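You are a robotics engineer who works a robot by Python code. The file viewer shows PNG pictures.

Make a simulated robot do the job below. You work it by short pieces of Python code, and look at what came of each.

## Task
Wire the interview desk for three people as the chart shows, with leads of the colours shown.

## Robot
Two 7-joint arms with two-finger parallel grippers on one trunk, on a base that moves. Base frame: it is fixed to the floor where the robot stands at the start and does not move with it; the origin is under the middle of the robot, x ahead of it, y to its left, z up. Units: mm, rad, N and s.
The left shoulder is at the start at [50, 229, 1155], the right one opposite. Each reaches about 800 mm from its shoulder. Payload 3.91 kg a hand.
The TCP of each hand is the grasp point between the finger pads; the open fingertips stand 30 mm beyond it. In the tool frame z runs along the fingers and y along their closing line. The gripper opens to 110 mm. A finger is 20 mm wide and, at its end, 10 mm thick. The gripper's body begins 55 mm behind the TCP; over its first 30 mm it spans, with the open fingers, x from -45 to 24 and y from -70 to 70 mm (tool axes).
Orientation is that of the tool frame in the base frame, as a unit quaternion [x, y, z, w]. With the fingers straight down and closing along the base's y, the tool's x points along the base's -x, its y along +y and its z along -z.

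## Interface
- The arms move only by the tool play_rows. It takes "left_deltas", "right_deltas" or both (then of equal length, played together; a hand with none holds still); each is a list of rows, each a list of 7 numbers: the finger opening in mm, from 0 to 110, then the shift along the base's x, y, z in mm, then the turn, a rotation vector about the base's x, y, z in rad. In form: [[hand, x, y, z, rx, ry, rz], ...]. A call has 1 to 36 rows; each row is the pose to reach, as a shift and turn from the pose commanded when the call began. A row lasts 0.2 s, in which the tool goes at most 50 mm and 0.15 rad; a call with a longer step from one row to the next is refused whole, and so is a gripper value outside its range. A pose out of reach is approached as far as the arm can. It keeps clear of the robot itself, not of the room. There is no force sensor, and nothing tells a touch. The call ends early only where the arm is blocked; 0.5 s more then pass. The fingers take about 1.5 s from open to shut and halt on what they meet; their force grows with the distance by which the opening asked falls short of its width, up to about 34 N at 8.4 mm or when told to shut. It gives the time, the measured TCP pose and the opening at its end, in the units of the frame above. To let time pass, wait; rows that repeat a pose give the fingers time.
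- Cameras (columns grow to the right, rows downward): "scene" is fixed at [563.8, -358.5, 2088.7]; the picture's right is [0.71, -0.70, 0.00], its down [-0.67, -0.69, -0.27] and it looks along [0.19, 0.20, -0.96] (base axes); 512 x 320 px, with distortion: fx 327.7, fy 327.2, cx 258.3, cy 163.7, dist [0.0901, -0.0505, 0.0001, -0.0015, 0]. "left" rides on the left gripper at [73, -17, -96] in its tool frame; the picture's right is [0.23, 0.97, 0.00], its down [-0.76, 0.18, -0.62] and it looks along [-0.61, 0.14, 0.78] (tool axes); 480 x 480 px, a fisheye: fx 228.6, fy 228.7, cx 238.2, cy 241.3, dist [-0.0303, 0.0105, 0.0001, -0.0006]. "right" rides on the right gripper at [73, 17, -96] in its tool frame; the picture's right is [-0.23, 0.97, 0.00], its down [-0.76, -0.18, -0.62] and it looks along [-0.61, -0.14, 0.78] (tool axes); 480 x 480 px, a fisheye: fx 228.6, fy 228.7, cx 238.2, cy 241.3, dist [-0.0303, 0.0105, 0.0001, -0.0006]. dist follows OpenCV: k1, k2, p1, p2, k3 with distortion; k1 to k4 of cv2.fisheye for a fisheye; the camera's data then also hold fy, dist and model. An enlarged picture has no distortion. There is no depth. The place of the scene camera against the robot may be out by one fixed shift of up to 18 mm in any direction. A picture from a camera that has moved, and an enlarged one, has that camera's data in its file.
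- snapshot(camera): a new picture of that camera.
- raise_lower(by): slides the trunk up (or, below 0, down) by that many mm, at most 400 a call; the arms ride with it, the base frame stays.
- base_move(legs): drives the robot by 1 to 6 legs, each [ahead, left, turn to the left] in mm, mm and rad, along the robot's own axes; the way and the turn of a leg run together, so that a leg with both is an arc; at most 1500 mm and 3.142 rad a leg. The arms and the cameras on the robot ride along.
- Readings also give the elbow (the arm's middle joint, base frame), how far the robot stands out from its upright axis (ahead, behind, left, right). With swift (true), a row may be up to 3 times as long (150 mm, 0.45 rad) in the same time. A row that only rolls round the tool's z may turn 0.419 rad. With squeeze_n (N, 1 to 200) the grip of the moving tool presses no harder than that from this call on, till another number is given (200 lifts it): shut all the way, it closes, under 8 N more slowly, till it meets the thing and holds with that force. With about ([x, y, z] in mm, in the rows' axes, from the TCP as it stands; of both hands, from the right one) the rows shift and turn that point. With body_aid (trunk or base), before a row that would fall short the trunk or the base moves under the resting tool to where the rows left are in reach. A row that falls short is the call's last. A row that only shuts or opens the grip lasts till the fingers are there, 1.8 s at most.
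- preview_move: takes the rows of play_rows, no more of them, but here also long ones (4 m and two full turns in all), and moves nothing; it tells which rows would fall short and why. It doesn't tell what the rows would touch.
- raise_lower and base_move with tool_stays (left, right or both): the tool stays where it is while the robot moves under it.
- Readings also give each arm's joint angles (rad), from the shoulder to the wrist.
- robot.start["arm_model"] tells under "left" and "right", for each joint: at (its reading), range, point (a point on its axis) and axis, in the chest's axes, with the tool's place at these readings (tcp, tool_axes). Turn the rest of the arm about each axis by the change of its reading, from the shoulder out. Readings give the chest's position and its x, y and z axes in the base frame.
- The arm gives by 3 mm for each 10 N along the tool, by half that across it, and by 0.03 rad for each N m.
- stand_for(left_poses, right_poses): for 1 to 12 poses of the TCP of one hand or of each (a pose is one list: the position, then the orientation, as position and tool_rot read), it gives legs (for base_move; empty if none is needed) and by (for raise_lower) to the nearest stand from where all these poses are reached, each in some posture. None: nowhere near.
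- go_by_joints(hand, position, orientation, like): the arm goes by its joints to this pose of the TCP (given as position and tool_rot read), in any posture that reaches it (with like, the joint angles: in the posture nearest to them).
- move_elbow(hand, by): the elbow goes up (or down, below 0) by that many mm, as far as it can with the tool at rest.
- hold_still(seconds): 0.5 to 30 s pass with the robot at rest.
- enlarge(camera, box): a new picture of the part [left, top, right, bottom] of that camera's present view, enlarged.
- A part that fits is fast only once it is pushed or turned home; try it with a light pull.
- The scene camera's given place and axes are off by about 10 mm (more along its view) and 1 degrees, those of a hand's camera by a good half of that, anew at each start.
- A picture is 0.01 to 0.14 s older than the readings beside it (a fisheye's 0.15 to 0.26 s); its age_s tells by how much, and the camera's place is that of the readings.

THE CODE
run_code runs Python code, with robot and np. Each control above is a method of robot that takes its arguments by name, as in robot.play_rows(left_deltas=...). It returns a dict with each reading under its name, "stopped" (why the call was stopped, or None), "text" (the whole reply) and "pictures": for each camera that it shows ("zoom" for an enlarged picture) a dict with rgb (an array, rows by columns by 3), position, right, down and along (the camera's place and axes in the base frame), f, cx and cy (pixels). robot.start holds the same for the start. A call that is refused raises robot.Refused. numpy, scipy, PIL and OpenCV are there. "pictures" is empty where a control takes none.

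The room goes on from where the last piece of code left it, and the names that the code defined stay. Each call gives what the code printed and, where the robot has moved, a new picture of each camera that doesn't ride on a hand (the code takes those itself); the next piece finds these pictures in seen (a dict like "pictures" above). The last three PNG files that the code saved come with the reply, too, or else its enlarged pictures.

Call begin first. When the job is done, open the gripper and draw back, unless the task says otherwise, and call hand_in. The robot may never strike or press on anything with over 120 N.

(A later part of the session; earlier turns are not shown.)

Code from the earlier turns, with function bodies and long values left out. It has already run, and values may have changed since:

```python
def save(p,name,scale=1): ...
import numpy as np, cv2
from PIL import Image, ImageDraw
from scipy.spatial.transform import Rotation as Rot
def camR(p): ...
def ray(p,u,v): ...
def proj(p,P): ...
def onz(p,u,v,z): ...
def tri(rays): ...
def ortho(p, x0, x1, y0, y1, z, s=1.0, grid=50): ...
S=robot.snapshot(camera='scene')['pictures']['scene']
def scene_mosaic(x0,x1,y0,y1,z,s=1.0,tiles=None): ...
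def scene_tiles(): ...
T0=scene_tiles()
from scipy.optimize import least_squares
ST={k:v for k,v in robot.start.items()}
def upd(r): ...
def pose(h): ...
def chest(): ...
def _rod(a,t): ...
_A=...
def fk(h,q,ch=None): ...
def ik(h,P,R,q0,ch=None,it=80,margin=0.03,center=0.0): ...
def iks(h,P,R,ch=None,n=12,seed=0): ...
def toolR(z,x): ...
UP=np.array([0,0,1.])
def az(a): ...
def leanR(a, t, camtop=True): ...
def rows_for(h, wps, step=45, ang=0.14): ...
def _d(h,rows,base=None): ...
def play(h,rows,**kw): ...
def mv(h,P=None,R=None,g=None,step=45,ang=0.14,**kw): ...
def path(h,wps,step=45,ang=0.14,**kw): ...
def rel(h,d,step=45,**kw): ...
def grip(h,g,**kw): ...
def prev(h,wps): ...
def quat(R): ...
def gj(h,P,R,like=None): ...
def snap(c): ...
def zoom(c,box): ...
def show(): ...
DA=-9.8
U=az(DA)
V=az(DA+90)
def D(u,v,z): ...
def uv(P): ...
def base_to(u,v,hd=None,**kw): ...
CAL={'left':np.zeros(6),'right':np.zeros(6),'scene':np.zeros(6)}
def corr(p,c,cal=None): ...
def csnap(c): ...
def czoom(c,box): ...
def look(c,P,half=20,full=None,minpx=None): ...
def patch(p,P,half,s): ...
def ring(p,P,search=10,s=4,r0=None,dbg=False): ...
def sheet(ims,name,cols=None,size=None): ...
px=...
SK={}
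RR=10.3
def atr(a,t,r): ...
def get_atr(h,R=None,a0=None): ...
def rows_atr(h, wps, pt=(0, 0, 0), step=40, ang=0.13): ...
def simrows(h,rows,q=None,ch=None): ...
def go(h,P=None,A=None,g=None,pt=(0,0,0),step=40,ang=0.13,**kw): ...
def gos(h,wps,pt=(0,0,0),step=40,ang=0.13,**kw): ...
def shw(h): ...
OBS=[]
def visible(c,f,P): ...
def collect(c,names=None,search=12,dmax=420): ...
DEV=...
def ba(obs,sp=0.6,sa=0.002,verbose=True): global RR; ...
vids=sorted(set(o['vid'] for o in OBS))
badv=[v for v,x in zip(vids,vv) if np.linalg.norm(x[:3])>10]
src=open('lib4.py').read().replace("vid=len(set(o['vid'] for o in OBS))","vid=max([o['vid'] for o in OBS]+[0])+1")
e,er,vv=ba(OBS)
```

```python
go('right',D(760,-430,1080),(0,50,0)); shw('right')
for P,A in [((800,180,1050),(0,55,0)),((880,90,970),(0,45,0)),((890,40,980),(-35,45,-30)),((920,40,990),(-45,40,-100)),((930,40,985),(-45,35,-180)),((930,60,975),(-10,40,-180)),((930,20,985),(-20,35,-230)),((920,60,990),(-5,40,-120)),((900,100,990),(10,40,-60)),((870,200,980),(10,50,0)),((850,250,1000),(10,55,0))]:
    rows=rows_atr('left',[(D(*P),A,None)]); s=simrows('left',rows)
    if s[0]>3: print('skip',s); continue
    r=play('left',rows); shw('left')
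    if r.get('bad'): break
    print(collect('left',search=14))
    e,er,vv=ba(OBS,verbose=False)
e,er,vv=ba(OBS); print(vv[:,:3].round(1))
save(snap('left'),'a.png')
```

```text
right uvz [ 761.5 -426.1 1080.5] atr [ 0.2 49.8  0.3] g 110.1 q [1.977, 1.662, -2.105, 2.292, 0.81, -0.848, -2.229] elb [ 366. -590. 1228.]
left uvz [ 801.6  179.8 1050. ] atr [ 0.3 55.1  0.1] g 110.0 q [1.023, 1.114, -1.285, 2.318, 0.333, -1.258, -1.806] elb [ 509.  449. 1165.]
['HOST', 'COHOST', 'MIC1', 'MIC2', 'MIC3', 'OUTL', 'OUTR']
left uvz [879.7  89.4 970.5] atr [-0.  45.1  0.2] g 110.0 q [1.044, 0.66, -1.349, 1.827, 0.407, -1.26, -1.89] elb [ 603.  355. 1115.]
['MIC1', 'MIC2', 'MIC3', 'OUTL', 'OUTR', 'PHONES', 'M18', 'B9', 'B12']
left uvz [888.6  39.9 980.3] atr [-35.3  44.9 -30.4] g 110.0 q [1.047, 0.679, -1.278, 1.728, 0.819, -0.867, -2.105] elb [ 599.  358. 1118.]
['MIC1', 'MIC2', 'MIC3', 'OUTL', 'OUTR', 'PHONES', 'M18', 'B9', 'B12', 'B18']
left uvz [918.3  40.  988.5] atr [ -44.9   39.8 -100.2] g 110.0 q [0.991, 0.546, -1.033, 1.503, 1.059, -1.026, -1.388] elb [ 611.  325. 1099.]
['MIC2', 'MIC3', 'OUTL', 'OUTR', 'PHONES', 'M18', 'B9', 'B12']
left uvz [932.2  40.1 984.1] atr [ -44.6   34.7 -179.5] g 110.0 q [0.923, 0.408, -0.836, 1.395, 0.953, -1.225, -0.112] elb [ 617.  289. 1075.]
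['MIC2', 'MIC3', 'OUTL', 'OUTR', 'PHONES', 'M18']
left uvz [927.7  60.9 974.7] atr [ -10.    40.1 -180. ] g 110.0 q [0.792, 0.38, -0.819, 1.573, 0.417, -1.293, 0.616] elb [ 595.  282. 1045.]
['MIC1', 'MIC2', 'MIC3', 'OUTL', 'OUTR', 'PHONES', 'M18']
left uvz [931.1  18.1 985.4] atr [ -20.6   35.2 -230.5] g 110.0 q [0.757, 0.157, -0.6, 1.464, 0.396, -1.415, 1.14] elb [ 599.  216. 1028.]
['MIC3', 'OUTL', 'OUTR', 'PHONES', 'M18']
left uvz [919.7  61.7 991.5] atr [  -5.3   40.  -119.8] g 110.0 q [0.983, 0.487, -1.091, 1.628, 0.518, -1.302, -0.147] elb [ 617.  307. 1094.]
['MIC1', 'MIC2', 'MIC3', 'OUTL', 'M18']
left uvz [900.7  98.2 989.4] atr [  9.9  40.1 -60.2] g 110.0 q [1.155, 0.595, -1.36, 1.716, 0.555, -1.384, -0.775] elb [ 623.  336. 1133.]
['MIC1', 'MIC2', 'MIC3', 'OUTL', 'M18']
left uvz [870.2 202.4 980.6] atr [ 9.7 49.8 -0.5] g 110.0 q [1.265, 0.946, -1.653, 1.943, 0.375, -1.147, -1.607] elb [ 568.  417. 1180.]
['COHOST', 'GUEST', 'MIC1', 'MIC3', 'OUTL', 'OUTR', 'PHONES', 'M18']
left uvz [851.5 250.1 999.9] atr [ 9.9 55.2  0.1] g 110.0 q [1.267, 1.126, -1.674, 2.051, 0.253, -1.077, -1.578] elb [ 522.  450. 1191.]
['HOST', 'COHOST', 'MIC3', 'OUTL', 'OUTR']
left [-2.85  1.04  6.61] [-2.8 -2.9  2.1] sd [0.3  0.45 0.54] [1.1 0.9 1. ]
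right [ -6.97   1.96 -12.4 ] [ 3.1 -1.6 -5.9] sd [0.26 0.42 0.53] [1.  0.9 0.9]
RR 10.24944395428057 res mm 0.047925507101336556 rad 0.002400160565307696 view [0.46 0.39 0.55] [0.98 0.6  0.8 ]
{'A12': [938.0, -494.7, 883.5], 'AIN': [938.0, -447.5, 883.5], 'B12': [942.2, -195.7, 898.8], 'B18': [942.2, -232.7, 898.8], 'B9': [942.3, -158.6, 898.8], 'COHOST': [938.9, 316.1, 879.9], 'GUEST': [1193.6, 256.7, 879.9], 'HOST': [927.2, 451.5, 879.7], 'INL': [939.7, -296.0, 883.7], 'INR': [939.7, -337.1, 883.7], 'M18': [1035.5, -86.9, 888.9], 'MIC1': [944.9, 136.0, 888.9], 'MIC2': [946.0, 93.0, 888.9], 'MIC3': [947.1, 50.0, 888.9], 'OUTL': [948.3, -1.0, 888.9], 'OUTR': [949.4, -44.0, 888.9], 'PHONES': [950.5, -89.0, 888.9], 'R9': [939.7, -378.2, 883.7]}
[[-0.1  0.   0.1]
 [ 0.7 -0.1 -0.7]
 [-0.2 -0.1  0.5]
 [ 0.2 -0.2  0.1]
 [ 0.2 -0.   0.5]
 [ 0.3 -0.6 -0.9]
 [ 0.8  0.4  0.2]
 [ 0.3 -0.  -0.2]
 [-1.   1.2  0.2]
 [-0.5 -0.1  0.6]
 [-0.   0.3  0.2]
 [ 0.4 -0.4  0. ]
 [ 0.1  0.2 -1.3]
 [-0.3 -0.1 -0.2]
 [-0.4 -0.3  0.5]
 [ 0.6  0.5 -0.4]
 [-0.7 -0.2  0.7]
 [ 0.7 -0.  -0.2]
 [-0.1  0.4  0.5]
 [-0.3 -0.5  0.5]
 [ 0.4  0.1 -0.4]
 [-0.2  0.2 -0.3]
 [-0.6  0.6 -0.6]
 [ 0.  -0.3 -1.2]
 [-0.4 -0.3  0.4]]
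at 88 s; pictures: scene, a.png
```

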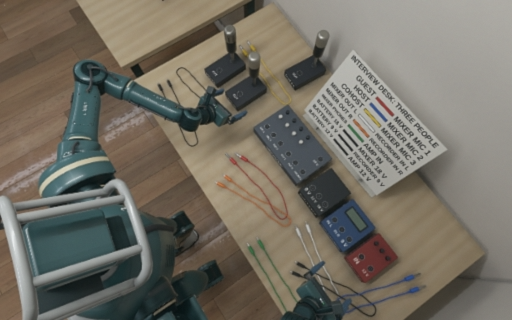

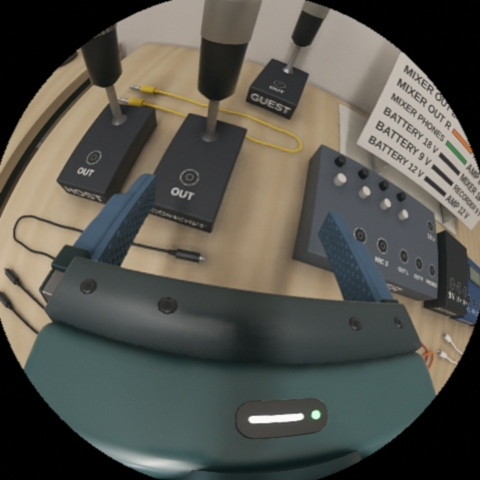

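```python
import pickle
so=[]
for n in SK:
    P0=np.array([1400-px[n][1]/1.1,600-px[n][0]/1.1,852]); P0=S['position']+(P0-S['position'])*(885-S['position'][2])/(852-S['position'][2])
    z=zoom('scene',np.r_[proj(S,P0)-[43,27],proj(S,P0)+[43,27]].clip(0,[512,320,512,320])); r=ring(z,P0,10)
    if r and r['n']>70: so.append((z,r['uv'],SK[n]))
def f(k): return np.r_[np.concatenate([(proj(corr(z,'scene',k),P)-u)/0.3 for z,u,P in so]),k/np.array([15]*3+[0.02]*3)]
s=least_squares(f,np.zeros(6),x_scale=[1,1,1,.001,.001,.001],loss='soft_l1'); CAL['scene']=s.x; print(len(so),s.x[:3],s.x[3:]*1000,np.abs(s.fun[:-6]).max()*.3)
pickle.dump((CAL,SK,RR),open('cal.pk','wb'))
# fingers: right hand sideways in front of left camera
go('left',D(740,180,1060),(-30,60,0))
r=go('right',D(830,-20,1010),(30,50,0),g=30); shw('right');shw('left')
f=csnap('left'); P,R=pose('right'); z=look('left',P,70,f); save(f,'a.png'); save(z,'b.png',2)
```

```text
18 [ -7.09 -13.41  17.96] [ 3.04 16.68 -4.76] 0.806908127964789
right uvz [ 831.   -25.2 1009.1] atr [29.6 50.3 -0.6] g 30.0 q [1.576, 0.375, -1.946, 1.871, 0.503, -0.904, -1.655] elb [ 664. -375. 1238.]
left uvz [ 738.   178.5 1058.9] atr [-30.   60.2  -0.2] g 110.0 q [1.309, 1.508, -1.71, 2.426, 0.344, -0.492, -2.063] elb [ 416.  488. 1233.]
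at 92 s; pictures: scene, a.png, b.png
```

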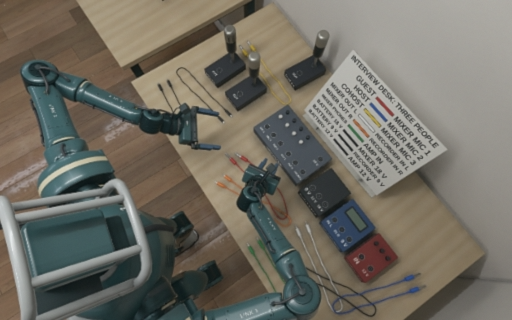

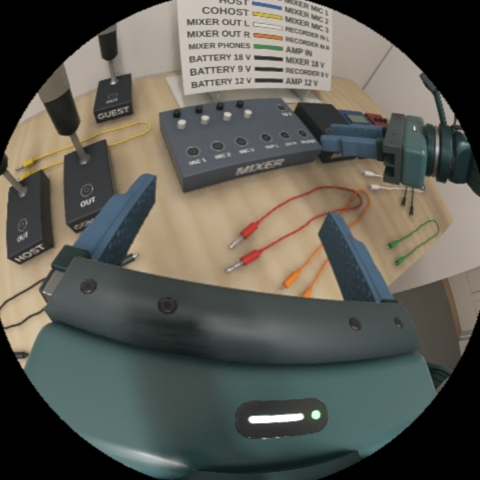

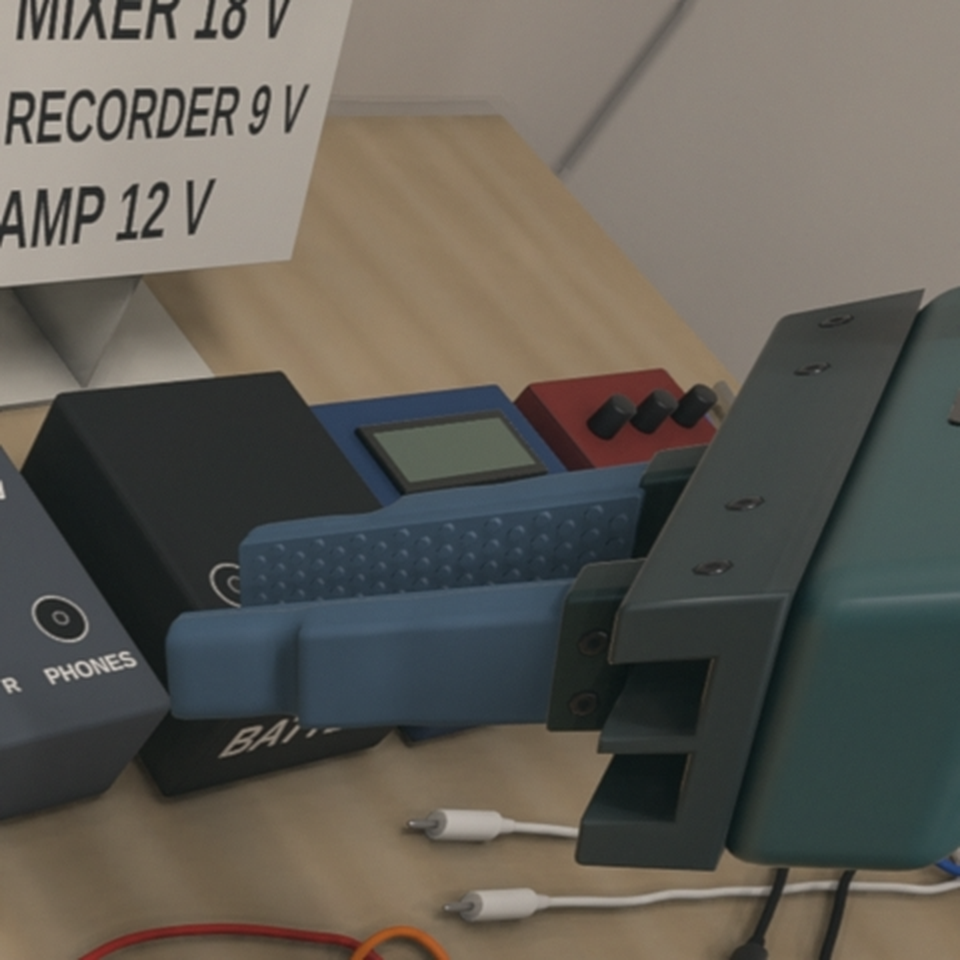

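```python
open('lib4.py','a').write('''
def plane_img(p,O,ax,ay,xr,yr,s=8,grid=5):
    # picture of the plane O + a*ax + b*ay ; a to the right, b downward
    a=np.arange(xr[0],xr[1],1/s); b=np.arange(yr[0],yr[1],1/s); A,B=np.meshgrid(a,b)
    q=proj(p,O+A[...,None]*ax+B[...,None]*ay).astype(np.float32)
    im=Image.fromarray(cv2.remap(p['rgb'],q[...,0],q[...,1],cv2.INTER_CUBIC)); d=ImageDraw.Draw(im)
    if grid:
        for x in np.arange(np.ceil(xr[0]/grid)*grid,xr[1],grid):
            if x%(2*grid)==0: d.text(((x-xr[0])*s-6,0),str(int(x)),fill=(255,255,0))
            for y in np.arange(np.ceil(yr[0]/grid)*grid,yr[1],grid):
                u=(x-xr[0])*s;v=(y-yr[0])*s; k=3 if (x==0 or y==0) else 1; d.line([(u-k,v),(u+k,v)],fill=(0,255,255)); d.line([(u,v-k),(u,v+k)],fill=(0,255,255))
        for y in np.arange(np.ceil(yr[0]/grid)*grid,yr[1],grid):
            if y%(2*grid)==0: d.text((0,(y-yr[0])*s-5),str(int(y)),fill=(255,255,0))
    return im
def mark(p,pts,scale=1,lines=(),col=(0,255,255)):
    im=Image.fromarray(p['rgb']); im=im.resize((int(im.width*scale),int(im.height*scale)),Image.LANCZOS); d=ImageDraw.Draw(im)
    for P in pts:
        u,v=(proj(p,P)+.5)*scale-.5; d.line([(u-4,v),(u+4,v)],fill=col); d.line([(u,v-4),(u,v+4)],fill=col)
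    for L in lines:
        q=(proj(p,np.array(L))+.5)*scale-.5; d.line([tuple(a) for a in q],fill=col)
    return im
''')
exec("def plane_img"+open('lib4.py').read().split("def plane_img")[1])
P,R=pose('right'); ls=[]
for y in (-15,15):
    ls.append([P+R@np.array(a) for a in [(-10,y,-40),(-10,y,30),(10,y,30),(10,y,-40)]])
z1=look('left',P+R[:,2]*10,35); z2=look('right',P+R[:,2]*15,35)
sheet([mark(z1,[],1.5,ls),mark(z2,[],1.5,ls)],'a.png')
Pp=D(765,90,846)
z1=look('left',Pp,45); z2=look('right',Pp,45); z3=look('scene',Pp,45)
sheet([z1,z2,z3],'b.png',size=480)
```

```text
at 92 s; pictures: a.png
```

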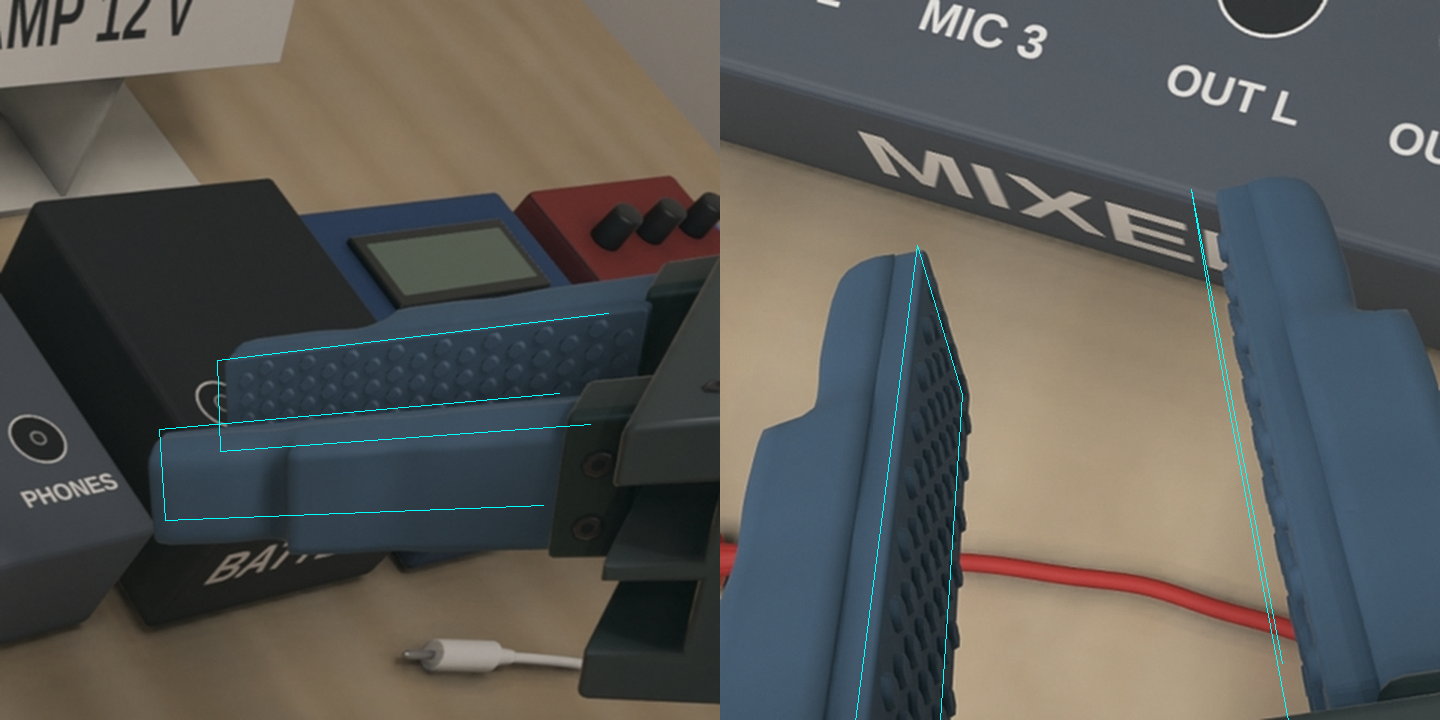

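```python
seenv=set()
for o in OBS:
    if o['vid'] in seenv: continue
    seenv.add(o['vid']); P,R=o['pose']; print(o['c'],(R.T@(o['p']['position']-P)).round(2),(Rot.from_matrix(R.T@camR(o['p'])).as_rotvec()*1000).round(1))
P,R=pose('right');f=snap('right');print((R.T@(f['position']-P)).round(2),(Rot.from_matrix(R.T@camR(f)).as_rotvec()*1000).round(1))
sheet([z1,z2,z3],'c.png',size=480)
```

```text
right [ 73.22  18.89 -94.32] [-477.5 -606.  1723.1]
left [ 73.39 -18.01 -96.73] [-567.6 -451.4 1287.6]
right [ 71.98  17.07 -94.19] [-475.9 -603.4 1721.6]
right [ 72.09  17.32 -94.99] [-477.1 -603.2 1725.3]
right [ 73.18  20.52 -95.5 ] [-480.4 -602.5 1722. ]
right [ 73.4   16.68 -97.34] [-478.1 -601.8 1719.6]
right [ 75.27  16.36 -95.67] [-481.  -602.  1723.8]
right [ 73.34  16.91 -96.02] [-479.8 -602.1 1720.5]
right [ 70.87  14.88 -96.14] [-477.8 -603.5 1724.6]
right [ 73.84  18.14 -94.65] [-478.4 -600.5 1725.6]
right [ 74.14  17.27 -94.39] [-480.  -602.6 1728. ]
right [ 72.34  17.79 -95.2 ] [-478.6 -601.7 1723.2]
right [ 73.23  17.55 -97.19] [-475.6 -603.1 1724.4]
right [ 74.23  17.79 -94.7 ] [-478.  -604.8 1723.3]
left [ 72.75 -17.48 -97.01] [-566.8 -454.1 1284.9]
left [ 72.46 -16.54 -97.21] [-569.  -449.  1284.8]
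left [ 71.61 -18.06 -95.97] [-565.3 -451.2 1286.1]
left [ 73.02 -16.39 -96.54] [-568.3 -450.4 1290.3]
left [ 73.   -17.95 -96.54] [-566.2 -450.1 1291. ]
left [ 72.22 -16.44 -95.97] [-566.3 -451.2 1290.5]
left [ 73.76 -17.29 -96.41] [-572.1 -453.7 1291.8]
left [ 71.73 -17.66 -96.59] [-568.5 -449.7 1286.1]
left [ 73.5  -16.65 -96.81] [-570.1 -451.  1287.2]
left [ 72.63 -16.28 -97.18] [-568.5 -450.4 1288.9]
left [ 71.52 -16.44 -96.25] [-566.5 -449.8 1286.1]
[ 72.88  18.87 -97.2 ] [-477.7 -603.5 1722.4]
at 92 s; pictures: none, as the robot has not moved
```

```python
def rd(h):
    f=snap(h); P,R=pose(h); print(ST['t'],P,(f['position']).round(2),(R.T@(f['position']-P)).round(2),fk(h,ST[h+'_joint angles'])[0].round(1),ST['chest position'])
    z=look(h,SK['OUTL'],24); r=ring(z,SK['OUTL'],6); print('    ring',None if r is None else (r['P']-SK['OUTL']).round(2), None if r is None else (camR(z).T@ray(z,*r['uv'])[1]*1000).round(2))
for i in range(3):
    upd(robot.hold_still(seconds=0.5)); rd('right')
for d in ([0,0,2],[0,0,-2],[2,0,0],[-2,0,0],[0,0,20],[0,0,-20]):
    upd(robot.play_rows(right_deltas=[[30]+d+[0,0,0]])); rd('right')
sheet([z1,z2,z3],'d.png',size=480)
```

```text
92.5 [ 814.5 -166.2 1009. ] [ 794.2 -192.9 1127.3] [ 72.9   18.73 -97.24] [ 813.6 -166.  1010.2] [310.4, -103.1, 1244.6]
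    ring [ 0.47 -0.31  0.  ] [ 161.97 -332.26  929.18]
93.0 [ 814.5 -166.4 1009. ] [ 794.2 -193.  1127.3] [ 72.88  18.87 -97.2 ] [ 814.  -167.  1010.2] [310.4, -103.1, 1244.6]
    ring [ 0.51 -0.29  0.  ] [ 161.33 -332.45  929.22]
93.5 [ 814.6 -166.4 1009. ] [ 794.3 -193.1 1127.3] [ 72.85  18.96 -97.23] [ 814.  -167.  1010.2] [310.4, -103.1, 1244.6]
    ring [ 0.58 -0.34  0.  ] [ 161.07 -332.21  929.35]
94.0 [ 815.1 -165.2 1011.4] [ 795.6 -190.2 1127.8] [ 72.3  17.4 -95. ] [ 815.2 -165.  1010.7] [310.4, -103.0, 1244.6]
    ring [0.89 1.93 0.  ] [ 162.08 -330.45  929.8 ]
94.6 [ 815.6 -164.7 1010.6] [ 796.  -190.8 1127.5] [ 72.33  18.63 -95.67] [ 815.2 -165.3 1010.2] [310.4, -103.1, 1244.6]
    ring [ 1.08 -0.8   0.  ] [ 168.62 -328.09  929.47]
95.1 [ 818.5 -164.3 1009.8] [ 796.8 -190.2 1126.7] [ 71.17  17.49 -97.14] [ 817.7 -164.8 1009.8] [310.4, -103.1, 1244.6]
    ring [ 0.3 -0.2  0. ] [ 167.42 -326.24  930.34]
95.5 [ 816.1 -164.5 1008.9] [ 796.6 -189.5 1126.6] [ 73.25  17.64 -95.82] [ 816.  -164.6 1009.3] [310.4, -103.1, 1244.6]
    ring [-1.34  0.23  0.  ] [ 168.81 -322.12  931.53]
96.1 [ 816.3 -164.1 1031.1] [ 795.4 -189.3 1148.6] [ 72.22  17.34 -96.76] [ 815.4 -164.4 1031.1] [310.2, -103.1, 1244.5]
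    ring [2.37 0.4  0.  ] [ 172.   -300.48  938.15]
96.9 [ 815.7 -166.3 1011.8] [ 795.9 -190.3 1128.9] [ 72.88  16.36 -95.4 ] [ 815.8 -166.1 1011.5] [310.3, -103.1, 1244.6]
    ring [-0.2   0.11  0.  ] [ 168.45 -321.62  931.76]
at 97 s; pictures: scene
```

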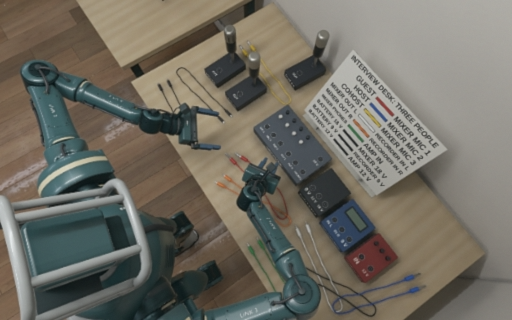

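```python
go('right',D(760,-120,1000),(60,45,0),g=40); upd(robot.hold_still(seconds=0.5)); shw('right')
Pp=D(755,90,846)
z1=look('left',Pp,50); z2=look('right',Pp,50)
sheet([plane_img(z,Pp,-V,-U,(-50,50),(-45,45),7,5) for z in (z1,z2)],'a.png')
```

```text
right uvz [ 760.5 -116.8  995.8] atr [59.8 44.9 -0.1] g 40.1 q [1.864, 0.689, -2.335, 2.082, 0.705, -0.279, -2.173] elb [ 614. -468. 1303.]
at 99 s; pictures: scene, a.png
```

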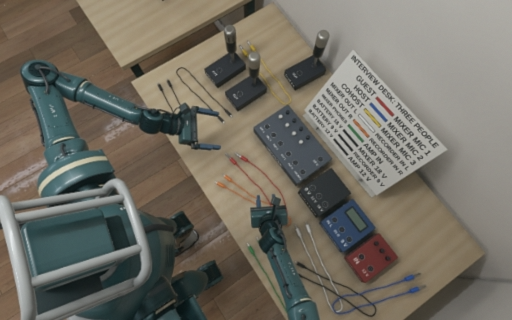

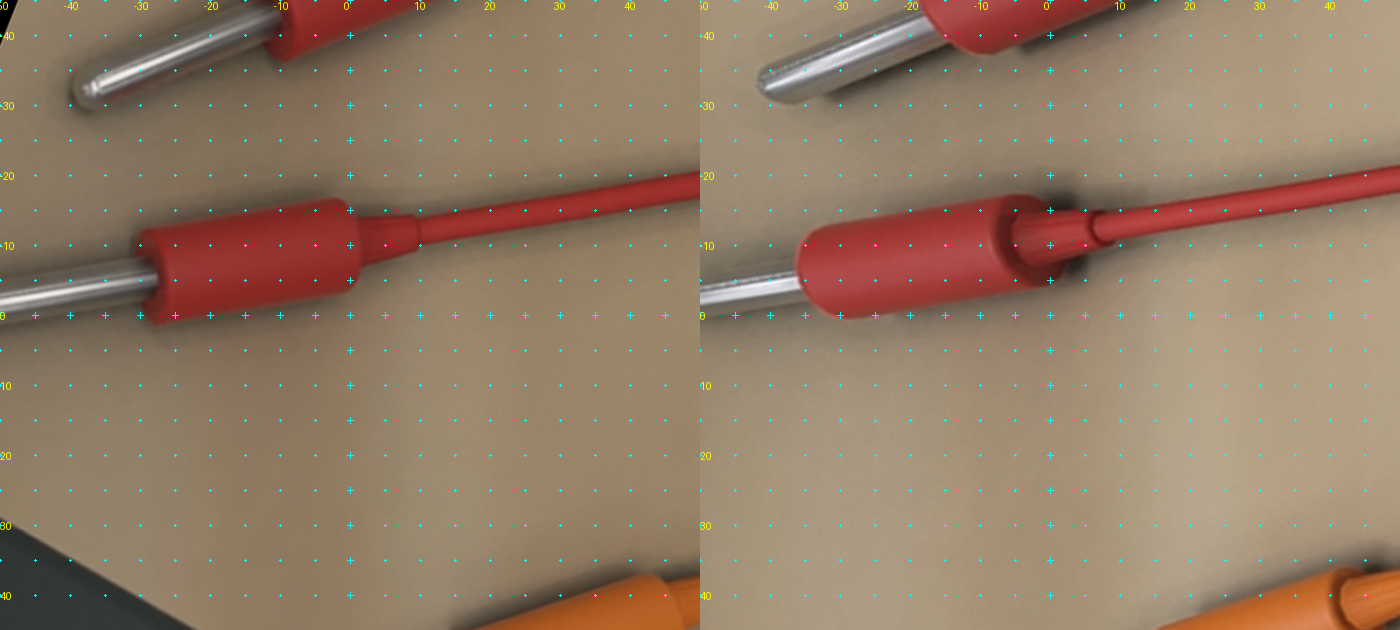

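```python
open('lib4.py','a').write('''
def dmap(tiles,u0=560,u1=1300,v0=-740,v1=680,z=845,s=1.08,grid=50):
    vs=np.arange(v1,v0,-1/s); us=np.arange(u1,u0,-1/s); Vv,Uu=np.meshgrid(vs,us)
    P=Uu[...,None]*U+Vv[...,None]*V+UP*z; out=np.zeros(Uu.shape+(3,),np.uint8)
    for p in tiles:
        q=proj(p,P).astype(np.float32); h,w=p['rgb'].shape[:2]
        m=(q[...,0]>1)&(q[...,0]<w-2)&(q[...,1]>1)&(q[...,1]<h-2)&(((P-p['position'])@p['along'])>0)
        out[m]=cv2.remap(p['rgb'],q[...,0],q[...,1],cv2.INTER_CUBIC)[m]
    im=Image.fromarray(out); d=ImageDraw.Draw(im)
    for x in np.arange(np.ceil(u0/grid)*grid,u1,grid):
        d.text((2,(u1-x)*s-5),str(int(x)),fill=(255,255,0))
        for y in np.arange(np.ceil(v0/grid)*grid,v1,grid):
            a=(v1-y)*s;b=(u1-x)*s; d.line([(a-2,b),(a+2,b)],fill=(0,255,255)); d.line([(a,b-2),(a,b+2)],fill=(0,255,255))
    for y in np.arange(np.ceil(v0/grid)*grid,v1,grid): d.text(((v1-y)*s-10,2),str(int(y)),fill=(255,255,0))
    return im
def smap(name='m.png',**kw):
    T=[corr(p,'scene') for p in scene_tiles()]; dmap(T,**kw).save(name); return T
''')
exec("def dmap"+open('lib4.py').read().split("def dmap")[1])
T0c=[corr(p,'scene') for p in T0]
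dmap(T0c).save('a.png')
```

```text
at 99 s; pictures: a.png
```

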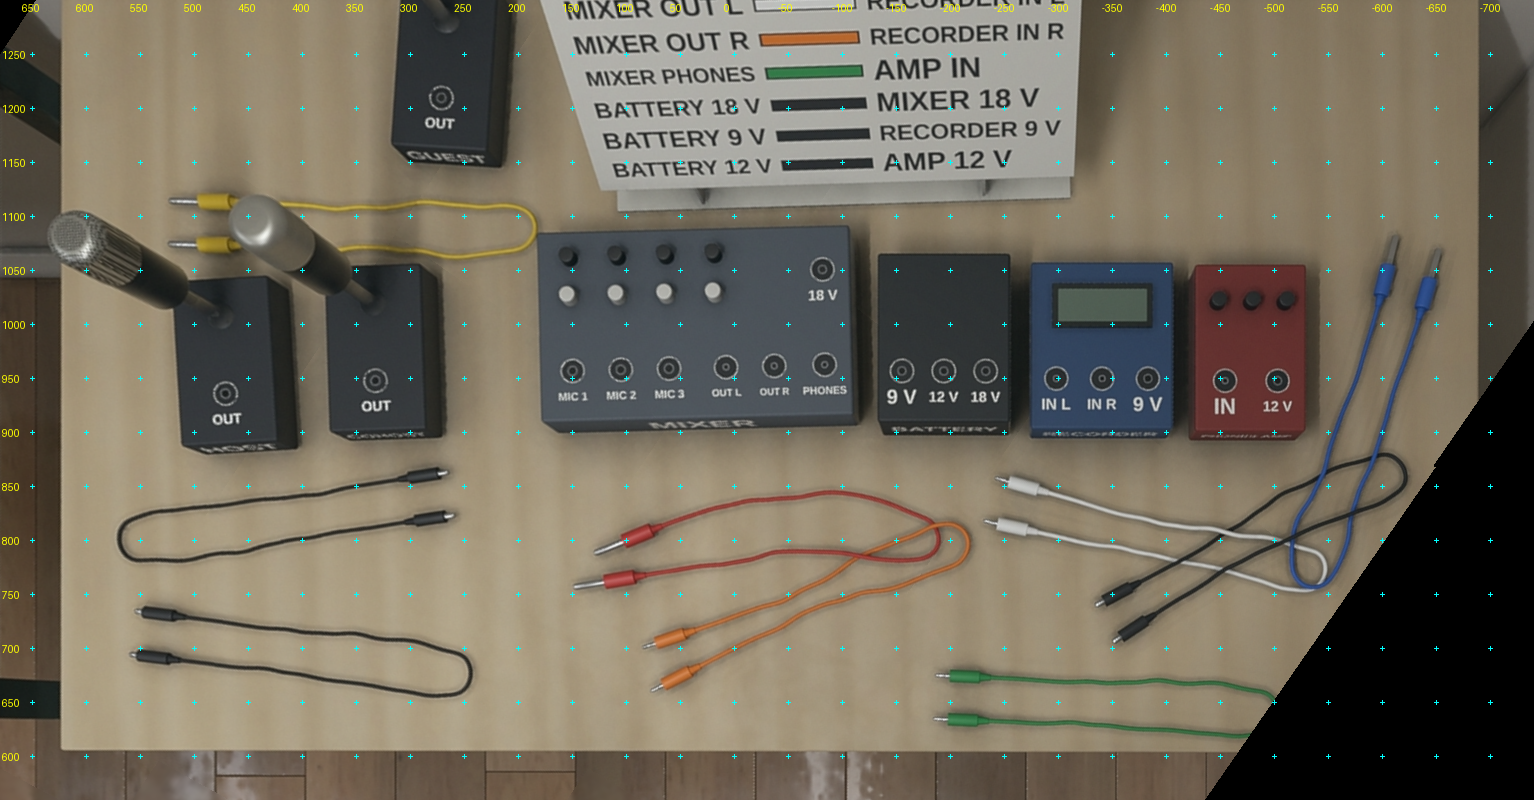

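```python
open('lib5.py','w').write('''
ZT=841.0
TYP=dict(big=dict(rb=6.75,Lb=29.,rp=3.175,Lp=30.),mini=dict(rb=6.,Lb=28.,rp=1.75,Lp=14.),dc=dict(rb=5.5,Lb=27.,rp=2.75,Lp=9.5))
def rows_atr(h,wps,pt=(0,0,0),step=40,ang=0.13,start=None):
    pt=np.array(pt,float); P0,R0=pose(h) if start is None else start; Pp=P0+R0@pt; Ap=get_atr(h,R0,a0=None if wps[0][1] is None else wps[0][1][0]); rows=[]
    for P,A,g in wps:
        P=Pp if P is None else np.array(P,float); A=Ap if A is None else np.array(A,float)
        n=max(1,int(np.linalg.norm(P-Pp)/step))
        while True:
            Rs=[atr(*(Ap+(A-Ap)*i/n)) for i in range(n+1)]; Ps=[Pp+(P-Pp)*i/n-Rs[i]@pt for i in range(n+1)]
            k=max(max(np.linalg.norm(Ps[i+1]-Ps[i])/step,np.linalg.norm(Rot.from_matrix(Rs[i+1]@Rs[i].T).as_rotvec())/ang) for i in range(n))
            if k<=1: break
            n=max(n+1,int(n*k*0.98))
        rows+=[(Ps[i],Rs[i],g) for i in range(1,n+1)]; Pp,Ap=P,A
    return rows
def simrows(h,rows,q=None,ch=None):
    q=np.array(ST[h+'_joint angles']) if q is None else q; rg=_A[h]['rg']; worst=0; mm=9; jump=0
    for P,R,g in rows:
        q1,e,pts=ik(h,P,R,q,ch,it=12,center=0.12); jump=max(jump,np.abs(q1-q).max()); q=q1; worst=max(worst,e); mm=min(mm,np.minimum(q-rg[:,0],rg[:,1]-q).min())
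        if worst>40: break
    return round(float(worst),1),round(float(mm),2),q.round(2),uv(pts[3]).round(),round(float(jump),2)
def preview(h,rows):
    k=max(1,int(np.ceil(len(rows)/36))); rr=rows[k-1::k]
    if rr[-1] is not rows[-1]: rr=rr[:35]+[rows[-1]]
    return robot.preview_move(**{h+'_deltas':_d(h,rr)})['text']
def opts(h,P,A,pt=(0,0,0),start=None,q=None,ch=None):
    A0=get_atr(h,None if start is None else start[1]); out=[]
    for k in (-720,-360,0,360,720):
        r=A[2]+k
        if abs(r-A0[2])>420: continue
        rows=rows_atr(h,[(P,(A[0],A[1],r),None)],pt,start=start); s=simrows(h,rows,q,ch); out.append((r,s,rows))
    out.sort(key=lambda o:(o[1][0]>3,o[1][1]<0.12,len(o[2])))
    return out
def goa(h,P,A,g=None,pt=(0,0,0),**kw):
    o=opts(h,P,A,pt)[0]
    if o[1][0]>3: raise RuntimeError('no way: '+str(o[1]))
    r=play(h,[(a,b,g) for a,b,c in o[2]],**kw)
    if r.get('bad'): shw(h); raise RuntimeError('fell short')
    return r
PA=np.array([-10,0,30.])   # lowest finger corner at the pick
def settle(s=0.5): return upd(robot.hold_still(seconds=s))
''')
exec(open('lib5.py').read())
go('left',D(740,330,1100),(-20,55,0))
go('right',D(720,-200,1050),(20,45,0))
base_to(360,80)
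Pp=D(764,100,ZT+90)
for r,s,rows in opts('right',Pp,(99,45,0),PA):
    print(r,s); print(preview('right',rows)[:400])
    if s[0]<3:
        for r2,s2,rows2 in opts('right',SK['MIC1']+UP*60,(20,45,180),PA,start=rows[-1][:2],q=s[2]): print('   ',r2,s2)
shw('left');shw('right')
```

```text
base at [ 360.67   79.25 1236.1 ] [366.5, 19.1, -0.182]
0 (0.0, 0.04, array([ 1.86,  0.32, -2.44,  1.77,  0.05,  0.35, -1.79]), array([ 697., -240., 1306.]), 0.56)
every row is in reach
    180 (0.0, 0.14, array([ 0.94,  0.17, -1.2 ,  1.52,  0.34, -1.21,  0.88]), array([ 660., -187., 1059.]), 0.19)
    -180 (86.5, 0.03, array([ 1.94,  0.01, -2.54,  1.72,  0.23, -0.38, -2.97]), array([ 703., -146., 1332.]), 0.32)
360 (3.8, 0.03, array([ 0.76,  0.48, -0.98,  1.77,  1.43, -1.22,  2.35]), array([ 608., -282., 1038.]), 0.16)
right hand would fall short: row 13, 14 (row 13: joint 3, 7 at its end (1 is at the shoulder); short by 2.0 mm and 0.489 rad; another posture of the arm reaches the last pose; with body_aid the robot looks for a place from which the rows are in reach)
-360 (40.1, 0.03, array([ 2.09,  0.58, -2.54,  2.42,  0.17, -0.71, -2.97]), array([ 645., -313., 1354.]), 0.19)
right hand would fall short: row 8, 9, 10, 11, 12, 13, 26, 27, 28, 29 (row 8: joint 3, 7 at its end (1 is at the shoulder); short by 2.0 mm and 0.157 rad; another posture of the arm reaches the last pose; with body_aid the robot looks for a place from which the rows are in reach)
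left uvz [ 777.5  456.1 1100.8] atr [-20.1  54.7   0.7] g 110.0 q [1.295, 1.847, -1.442, 2.248, 1.417, -0.466, -2.998] elb [ 349.  614. 1257.]
right uvz [ 756.9  -74.8 1052.5] atr [20.3 45.   0.6] g 40.1 q [1.874, 0.991, -2.129, 2.499, 0.593, -1.037, -1.649] elb [ 585. -405. 1280.]
at 104 s; pictures: scene
```

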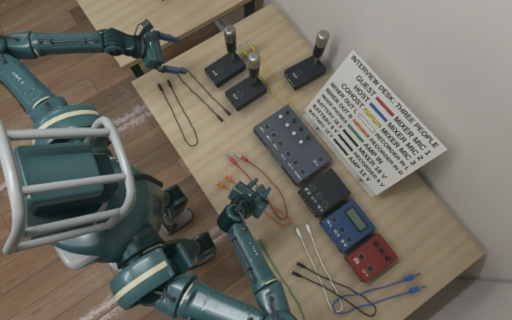

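```python
open('lib5.py','a').write('''
def _boxhit(o,D_,lo,hi):
    with np.errstate(divide='ignore',invalid='ignore'):
        t1=(lo-o)/D_; t2=(hi-o)/D_
    tn=np.minimum(t1,t2).max(-1); tf=np.maximum(t1,t2).min(-1)
    return (tn<tf)&(tf>0)&(tn<1)
def hidden(C,X,hands):
    # hands: list of (P,R,width)
    m=np.zeros(len(X),bool)
    for P,R,w in hands:
        o=R.T@(C-P); d=(X-C)@R
        for s in (1,-1):
            for lo,hi in (([-11.5,w/2+0.2,-60],[11.5,w/2+12,31.5]),([-12,w/2+0.2,-60],[12,w/2+17,8])):
                lo=np.array(lo,float);hi=np.array(hi,float)
                if s<0: lo[1],hi[1]=-hi[1],-lo[1]
                m|=_boxhit(o,d,lo,hi)
        m|=_boxhit(o,d,np.array([-46,-72,-130.]),np.array([25,72,-53.]))
    return m
def sil(C,F,a,T,parts='bpe'):
    # silhouette points and outward normals; F centre of the body's front face, a toward the tip
    X=[];N=[];K=[]
    def side(r,ss,k):
        for s in ss:
            Q=F+a*s; w=C-Q; w=w-a*(w@a); d=np.linalg.norm(w); n=w/d; t=np.cross(a,n)
            for sg in (1,-1):
                nn=(r/d)*n+sg*np.sqrt(max(0,1-(r/d)**2))*t; X.append(Q+r*nn); N.append(nn); K.append(k)
    w=C-F; c=(w@a)/np.linalg.norm(w); n=w-a*(w@a); n/=np.linalg.norm(n); t=np.cross(a,n); sn=np.sqrt(1-c*c)
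    if 'b' in parts: side(T['rb'],np.linspace(-T['Lb']+2,-2,16),0)
    if 'p' in parts:
        s0=1.0+(max(0,-c)/sn)*T['rb']
        if s0<T['Lp']-T['rp']-1: side(T['rp'],np.linspace(s0,T['Lp']-T['rp']-0.5,10),1)
    if 'e' in parts:
        for s,sg,r_in in ((0,1,T['rp']),(-T['Lb'],-1,4.0)):
            facing=sg*c>0
            for ph in np.radians([-70,-62,-54,-46,46,54,62,70]+([-30,-15,0,15,30] if (not facing and abs(c)>0.35) else [])):
                rad=(-1 if facing else 1)*n*np.cos(ph)+t*np.sin(ph)
                if facing and abs(np.sin(ph))*T['rb']<r_in+0.8: continue
                tang=np.cross(a,rad); v=(C-F)/np.linalg.norm(C-F); nn=np.cross(tang,v); nn/=np.linalg.norm(nn)
                if nn@(a*sg+rad*0.01)<0: nn=-nn
                X.append(F+a*(s-sg*0.9)+rad*(T['rb']-0.9)+nn*0.9); N.append(nn); K.append(2)
    return np.array(X),np.array(N),np.array(K)
def _prep(p):
    if 'G' not in p:
        lab=cv2.cvtColor(p['rgb'],cv2.COLOR_RGB2LAB).astype(np.float32); lab[...,0]=45*np.log(lab[...,0]+12); lab[...,1:]*=1.3
        p['G']=cv2.GaussianBlur(lab,(0,0),1.0)
    return p['G']
def edges(p,X,N,rng):
    G=_prep(p); ts=np.arange(-rng-0.2,rng+0.21,0.1)
    q=proj(p,X[:,None,:]+N[:,None,:]*ts[None,:,None]).astype(np.float32)
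    H,W=G.shape[:2]; ins=((q[...,0]>1)&(q[...,0]<W-2)&(q[...,1]>1)&(q[...,1]<H-2)).all(1)
    pr=cv2.remap(G,q[...,0],q[...,1],cv2.INTER_LINEAR); g=np.linalg.norm(pr[:,4:]-pr[:,:-4],axis=2); ts=ts[2:-2]
    gw=g*np.exp(-0.5*(ts/(1.3*rng))**2); i=gw.argmax(1); amp=g[np.arange(len(g)),i]
    w=np.clip(g-0.6*amp[:,None],0,None)*(np.abs(ts[None]-ts[i][:,None])<0.55); t=(w*ts).sum(1)/np.maximum(w.sum(1),1e-9)
    return t,amp*ins
def fitplug(pics,F,a,T,hands=(),flat=False,rngs=(2.5,1.5,1.0,0.7),free=(),prior=None,parts='bpe'):
    F=np.array(F,float); a=np.array(a,float)/np.linalg.norm(a); T=dict(T)
    for rng in rngs:
        data=[]
        for p in pics:
            C=np.array(p['position']); X,N,K=sil(C,F,a,T,parts); t,amp=edges(p,X,N,rng)
            ok=(amp>4)&~hidden(C,X+N*0.3,hands)&~hidden(C,X+N*1.0,hands)
            data.append((p,C,X+N*t[:,None],N,np.minimum(amp/12,1)*ok*np.where(K==2,0.6,1)))
        e1=np.cross(UP if abs(a[2])<0.8 else U,a); e1/=np.linalg.norm(e1); e2=np.cross(a,e1)
        def un(x):
            T2=dict(T)
            for j,k in enumerate(free): T2[k]=T[k]+x[5+j]
            a2=a+(e1*x[3]+e2*x[4])/20; return F+x[:3],a2/np.linalg.norm(a2),T2
        def f(x):
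            F2,a2,T2=un(x); out=[]
            for p,C,Y,N,w in data:
                X,_,_=sil(C,F2,a2,T2,parts)
                if len(X)!=len(Y): X=sil(C,F,a,T,parts)[0]+x[:3]
                d=Y-C; d/=np.linalg.norm(d,axis=1)[:,None]; e=(X-C)-d*((X-C)*d).sum(1)[:,None]
                out.append((e*N).sum(1)*w)
            out.append(x*0.02)
            if flat: out.append(np.array([(F2[2]-ZT-T['rb']),a2[2]*20])*(5 if flat is True else flat))
            if prior is not None: out.append(prior(F2,a2))
            return np.concatenate(out)
        s=least_squares(f,np.zeros(5+len(free)),loss='cauchy',f_scale=0.12*max(1,rng*1.5),diff_step=None,max_nfev=25); F,a,T=un(s.x)
    n=sum(len(d[4]) for d in data); w=np.concatenate([d[4] for d in data]); r=s.fun[:n]
    return F,a,T,dict(n=[int((d[4]>0).sum()) for d in data],good=int(((np.abs(r)<0.25*w)&(w>0)).sum()))
def draw(p,F,a,T,hands=(),extra=(),scale=1.5,lines=()):
    C=np.array(p['position']); X,N,K=sil(C,F,a,T); im=mark(p,[F+a*T['Lp']]+list(extra),scale,lines); d=ImageDraw.Draw(im)
    for x,hd in zip(X,hidden(C,X+N*0.3,hands)):
        u,v=(proj(p,x)+.5)*scale-.5; d.ellipse([u-1,v-1,u+1,v+1],fill=(255,0,255) if hd else (0,255,0))
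    return im
def coarse(p,F,a,T,hands=(),rng=9,yaw=12):
    # flat plug on the desk: search the plane
    G=_prep(p); C=np.array(p['position']); best=[]; g=np.arange(-rng,rng+.1,0.75); A,B=np.meshgrid(g,g); Sh=np.c_[A.ravel(),B.ravel(),0*A.ravel()]
    M=F-a*T['Lb']/2
    for y in np.arange(-yaw,yaw+.1,3):
        a2=Rot.from_rotvec([0,0,np.radians(y)]).apply(a); F2=M+a2*T['Lb']/2; X,N,K=sil(C,F2,a2,T)
        ok=~hidden(C,X,hands); X,N,K=X[ok],N[ok],K[ok]
        q1=proj(p,Sh[:,None]+(X+N*0.7)[None]).astype(np.float32); q2=proj(p,Sh[:,None]+(X-N*0.7)[None]).astype(np.float32)
        d=np.linalg.norm(cv2.remap(G,q1[...,0],q1[...,1],cv2.INTER_LINEAR,borderMode=cv2.BORDER_REPLICATE)-cv2.remap(G,q2[...,0],q2[...,1],cv2.INTER_LINEAR,borderMode=cv2.BORDER_REPLICATE),axis=2)
        sc=(np.sqrt(d)*np.where(K==2,1.5,np.where(K==1,0.5,1))).mean(1); i=sc.argmax(); best.append((sc[i],F2+Sh[i],a2))
    best.sort(key=lambda b:-b[0]); return best[0][1],best[0][2]
def hd(h): return pose(h)+(ST[h+'_grip_width'],)
def azof(a): return (np.degrees(np.arctan2(a@V,a@U)))
''')
exec(open('lib5.py').read())
goa('right',D(764,100,ZT+60),(99,45,0),g=40,pt=PA); goa('left',D(760,290,980),(-60,60,0)); settle(); shw('right');shw('left')
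T=TYP['big']; a=az(99+DA); F=D(762,121,ZT+T['rb'])
zr=look('right',F,42); zl=look('left',F,42)
H=[hd('right'),hd('left')]
F,a=coarse(zr,F,a,T,H); F,a,T2,info=fitplug([zr,zl],F,a,T,H,free=('rb','Lb','rp'),rngs=(3,2.5,1.5,1,0.7)); print(uv(F),azof(a),a[2],T2,info)
sheet([draw(z,F,a,T2,H) for z in (zr,zl)],'a.png')
```

```text
right uvz [768.   87.8 929. ] atr [98.7 45.   0. ] g 40.1 q [1.834, 0.215, -2.566, 1.7, 0.471, 0.367, -2.182] elb [ 708. -209. 1304.]
left uvz [761.1 289.7 978.4] atr [-60.  60.   0.] g 110.0 q [1.079, 1.412, -1.639, 2.105, 2.313, -0.248, 1.906] elb [ 478.  611. 1208.]
[760.29 120.19 846.17] 99.92235509647152 -0.042037491245057804 {'rb': np.float64(6.823686492915987), 'Lb': np.float64(29.258166015756732), 'rp': np.float64(3.124281136524701), 'Lp': 30.0} {'n': [73, 68], 'good': 87}
at 119 s; pictures: scene, a.png
```

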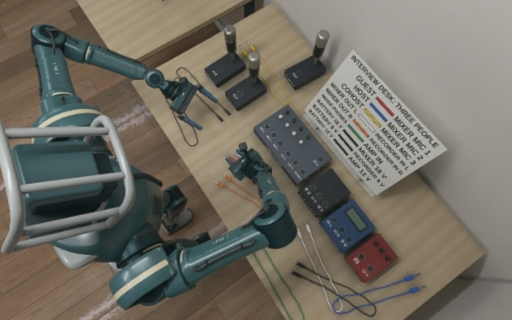

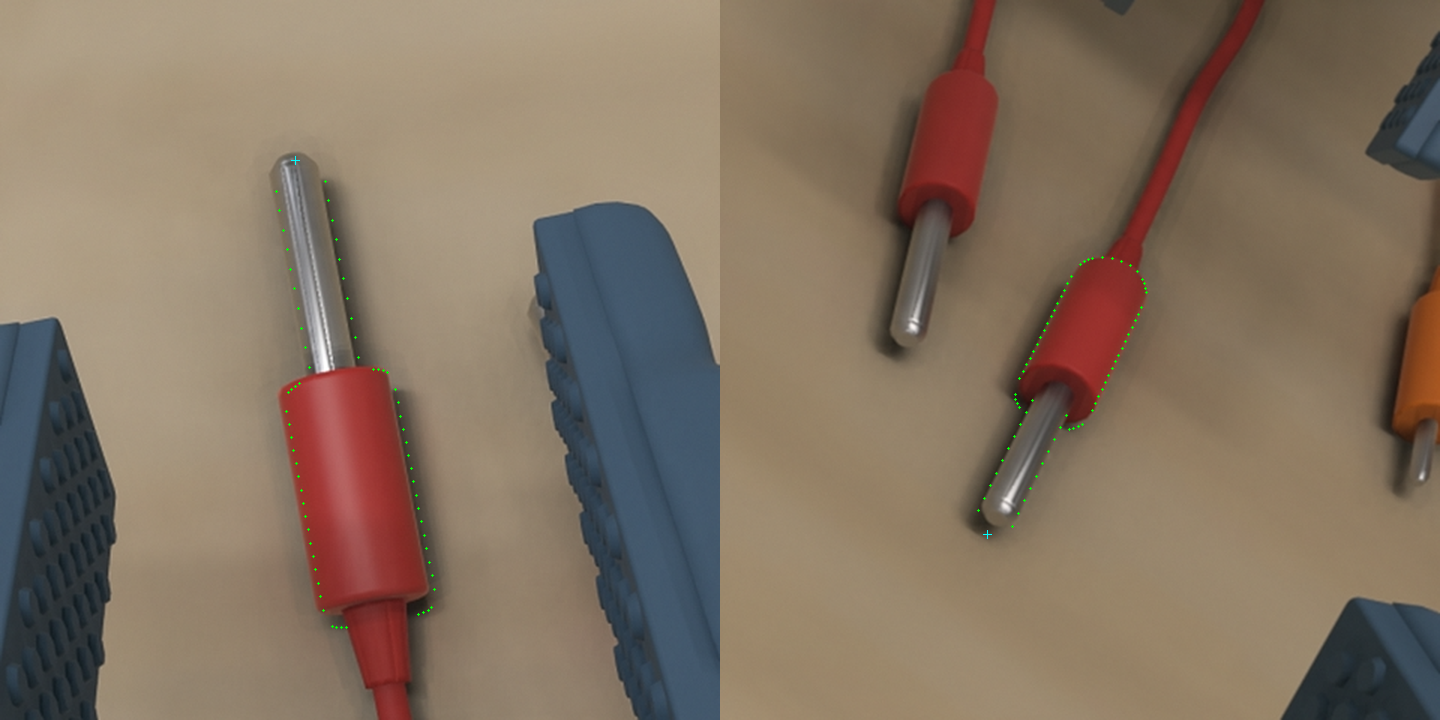

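```python
open('lib5.py','a').write('''
def shifted(p,d):
    _prep(p); q=dict(p); q['position']=np.array(p['position'])+d; return q
def fitplug(pics,F,a,T,hands=(),flat=False,rngs=(2.5,1.5,1.0,0.7),free=(),prior=None,parts='bpe',sig=0.8):
    F=np.array(F,float); a=np.array(a,float)/np.linalg.norm(a); T=dict(T); sh=np.zeros((len(pics),3)); nf=5+len(free)
    for rng in rngs:
        data=[]
        for j,p0 in enumerate(pics):
            p=shifted(p0,sh[j]); C=np.array(p['position']); X,N,K=sil(C,F,a,T,parts); t,amp=edges(p,X,N,rng)
            ok=(amp>4)&~hidden(C,X+N*0.3,hands)&~hidden(C,X+N*1.0,hands)
            d=X+N*t[:,None]-C; d/=np.linalg.norm(d,axis=1)[:,None]
            data.append((p,C,d,N,np.minimum(amp/12,1)*ok*np.where(K==2,0.6,1),X))
        e1=np.cross(UP if abs(a[2])<0.8 else U,a); e1/=np.linalg.norm(e1); e2=np.cross(a,e1)
        def un(x):
            T2=dict(T)
            for j,k in enumerate(free): T2[k]=T[k]+x[5+j]
            a2=a+(e1*x[3]+e2*x[4])/20; return F+x[:3],a2/np.linalg.norm(a2),T2,np.r_[np.zeros(3),x[nf:]].reshape(-1,3)
        def f(x):
            F2,a2,T2,ds=un(x); out=[]
            for j,(p,C,d,N,w,X0) in enumerate(data):
                C=C+ds[j]; X,_,_=sil(C,F2,a2,T2,parts)
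                if len(X)!=len(d): X=X0+x[:3]
                e=(X-C)-d*((X-C)*d).sum(1)[:,None]; out.append((e*N).sum(1)*w)
            out.append(x*0.01); out.append(((sh+ds)*0.12/sig).ravel())
            if flat: out.append(np.array([(F2[2]-ZT-T['rb']),(a2[2]+0.0)*20*0.3])*(3 if flat is True else flat))
            if prior is not None: out.append(prior(F2,a2))
            return np.concatenate(out)
        s=least_squares(f,np.zeros(nf+3*len(pics)-3),loss='cauchy',f_scale=0.15*max(1,rng*1.5),max_nfev=25); F,a,T,ds=un(s.x); sh=sh+ds
    n=sum(len(d[4]) for d in data); w=np.concatenate([d[4] for d in data]); r=s.fun[:n]
    return F,a,T,dict(n=[int((d[4]>0).sum()) for d in data],good=int(((np.abs(r)<0.25*w)&(w>0)).sum()),sh=sh.round(2))
''')
exec("def shifted"+open('lib5.py').read().split("def shifted")[1])
F,a,T2,info=fitplug([zr,zl],F,a,T,H,free=('rb','Lb','rp'),rngs=(2.5,2.5,1.5,1,0.7)); print(uv(F),azof(a),a[2],T2,info)
sheet([draw(shifted(z,s),F,a,T2,H) for z,s in zip((zr,zl),info['sh'])],'a.png')
# orange plug
To=TYP['mini']; ao=az(108+DA); Fo=D(705,70,ZT+6)
zr2=look('right',Fo,30); zl2=look('left',Fo,30)
Fo,ao=coarse(zl2,Fo,ao,To,H); Fo,ao,To2,info=fitplug([zl2],Fo,ao,To,H,flat=True,free=('rb','Lb','rp')); print(uv(Fo),azof(ao),To2,info)
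sheet([draw(z,Fo,ao,To2,H) for z in (zr2,zl2)],'b.png')
```

```text
[760.02 120.31 848.18] 98.66916577478247 -0.020963432962225307 {'rb': np.float64(6.7648294608897865), 'Lb': np.float64(27.826433437731417), 'rp': np.float64(2.4699118558566675), 'Lp': 30.0} {'n': [68, 68], 'good': 113, 'sh': array([[ 0.  ,  0.  ,  0.  ],
       [-0.85, -0.13, -0.2 ]])}
[704.28  73.13 846.85] 108.3638102391319 {'rb': np.float64(5.846308684963103), 'Lb': np.float64(28.33638591926207), 'rp': np.float64(1.742062994446886), 'Lp': 14.0} {'n': [68], 'good': 63, 'sh': array([[0., 0., 0.]])}
at 119 s; pictures: a.png, b.png
```

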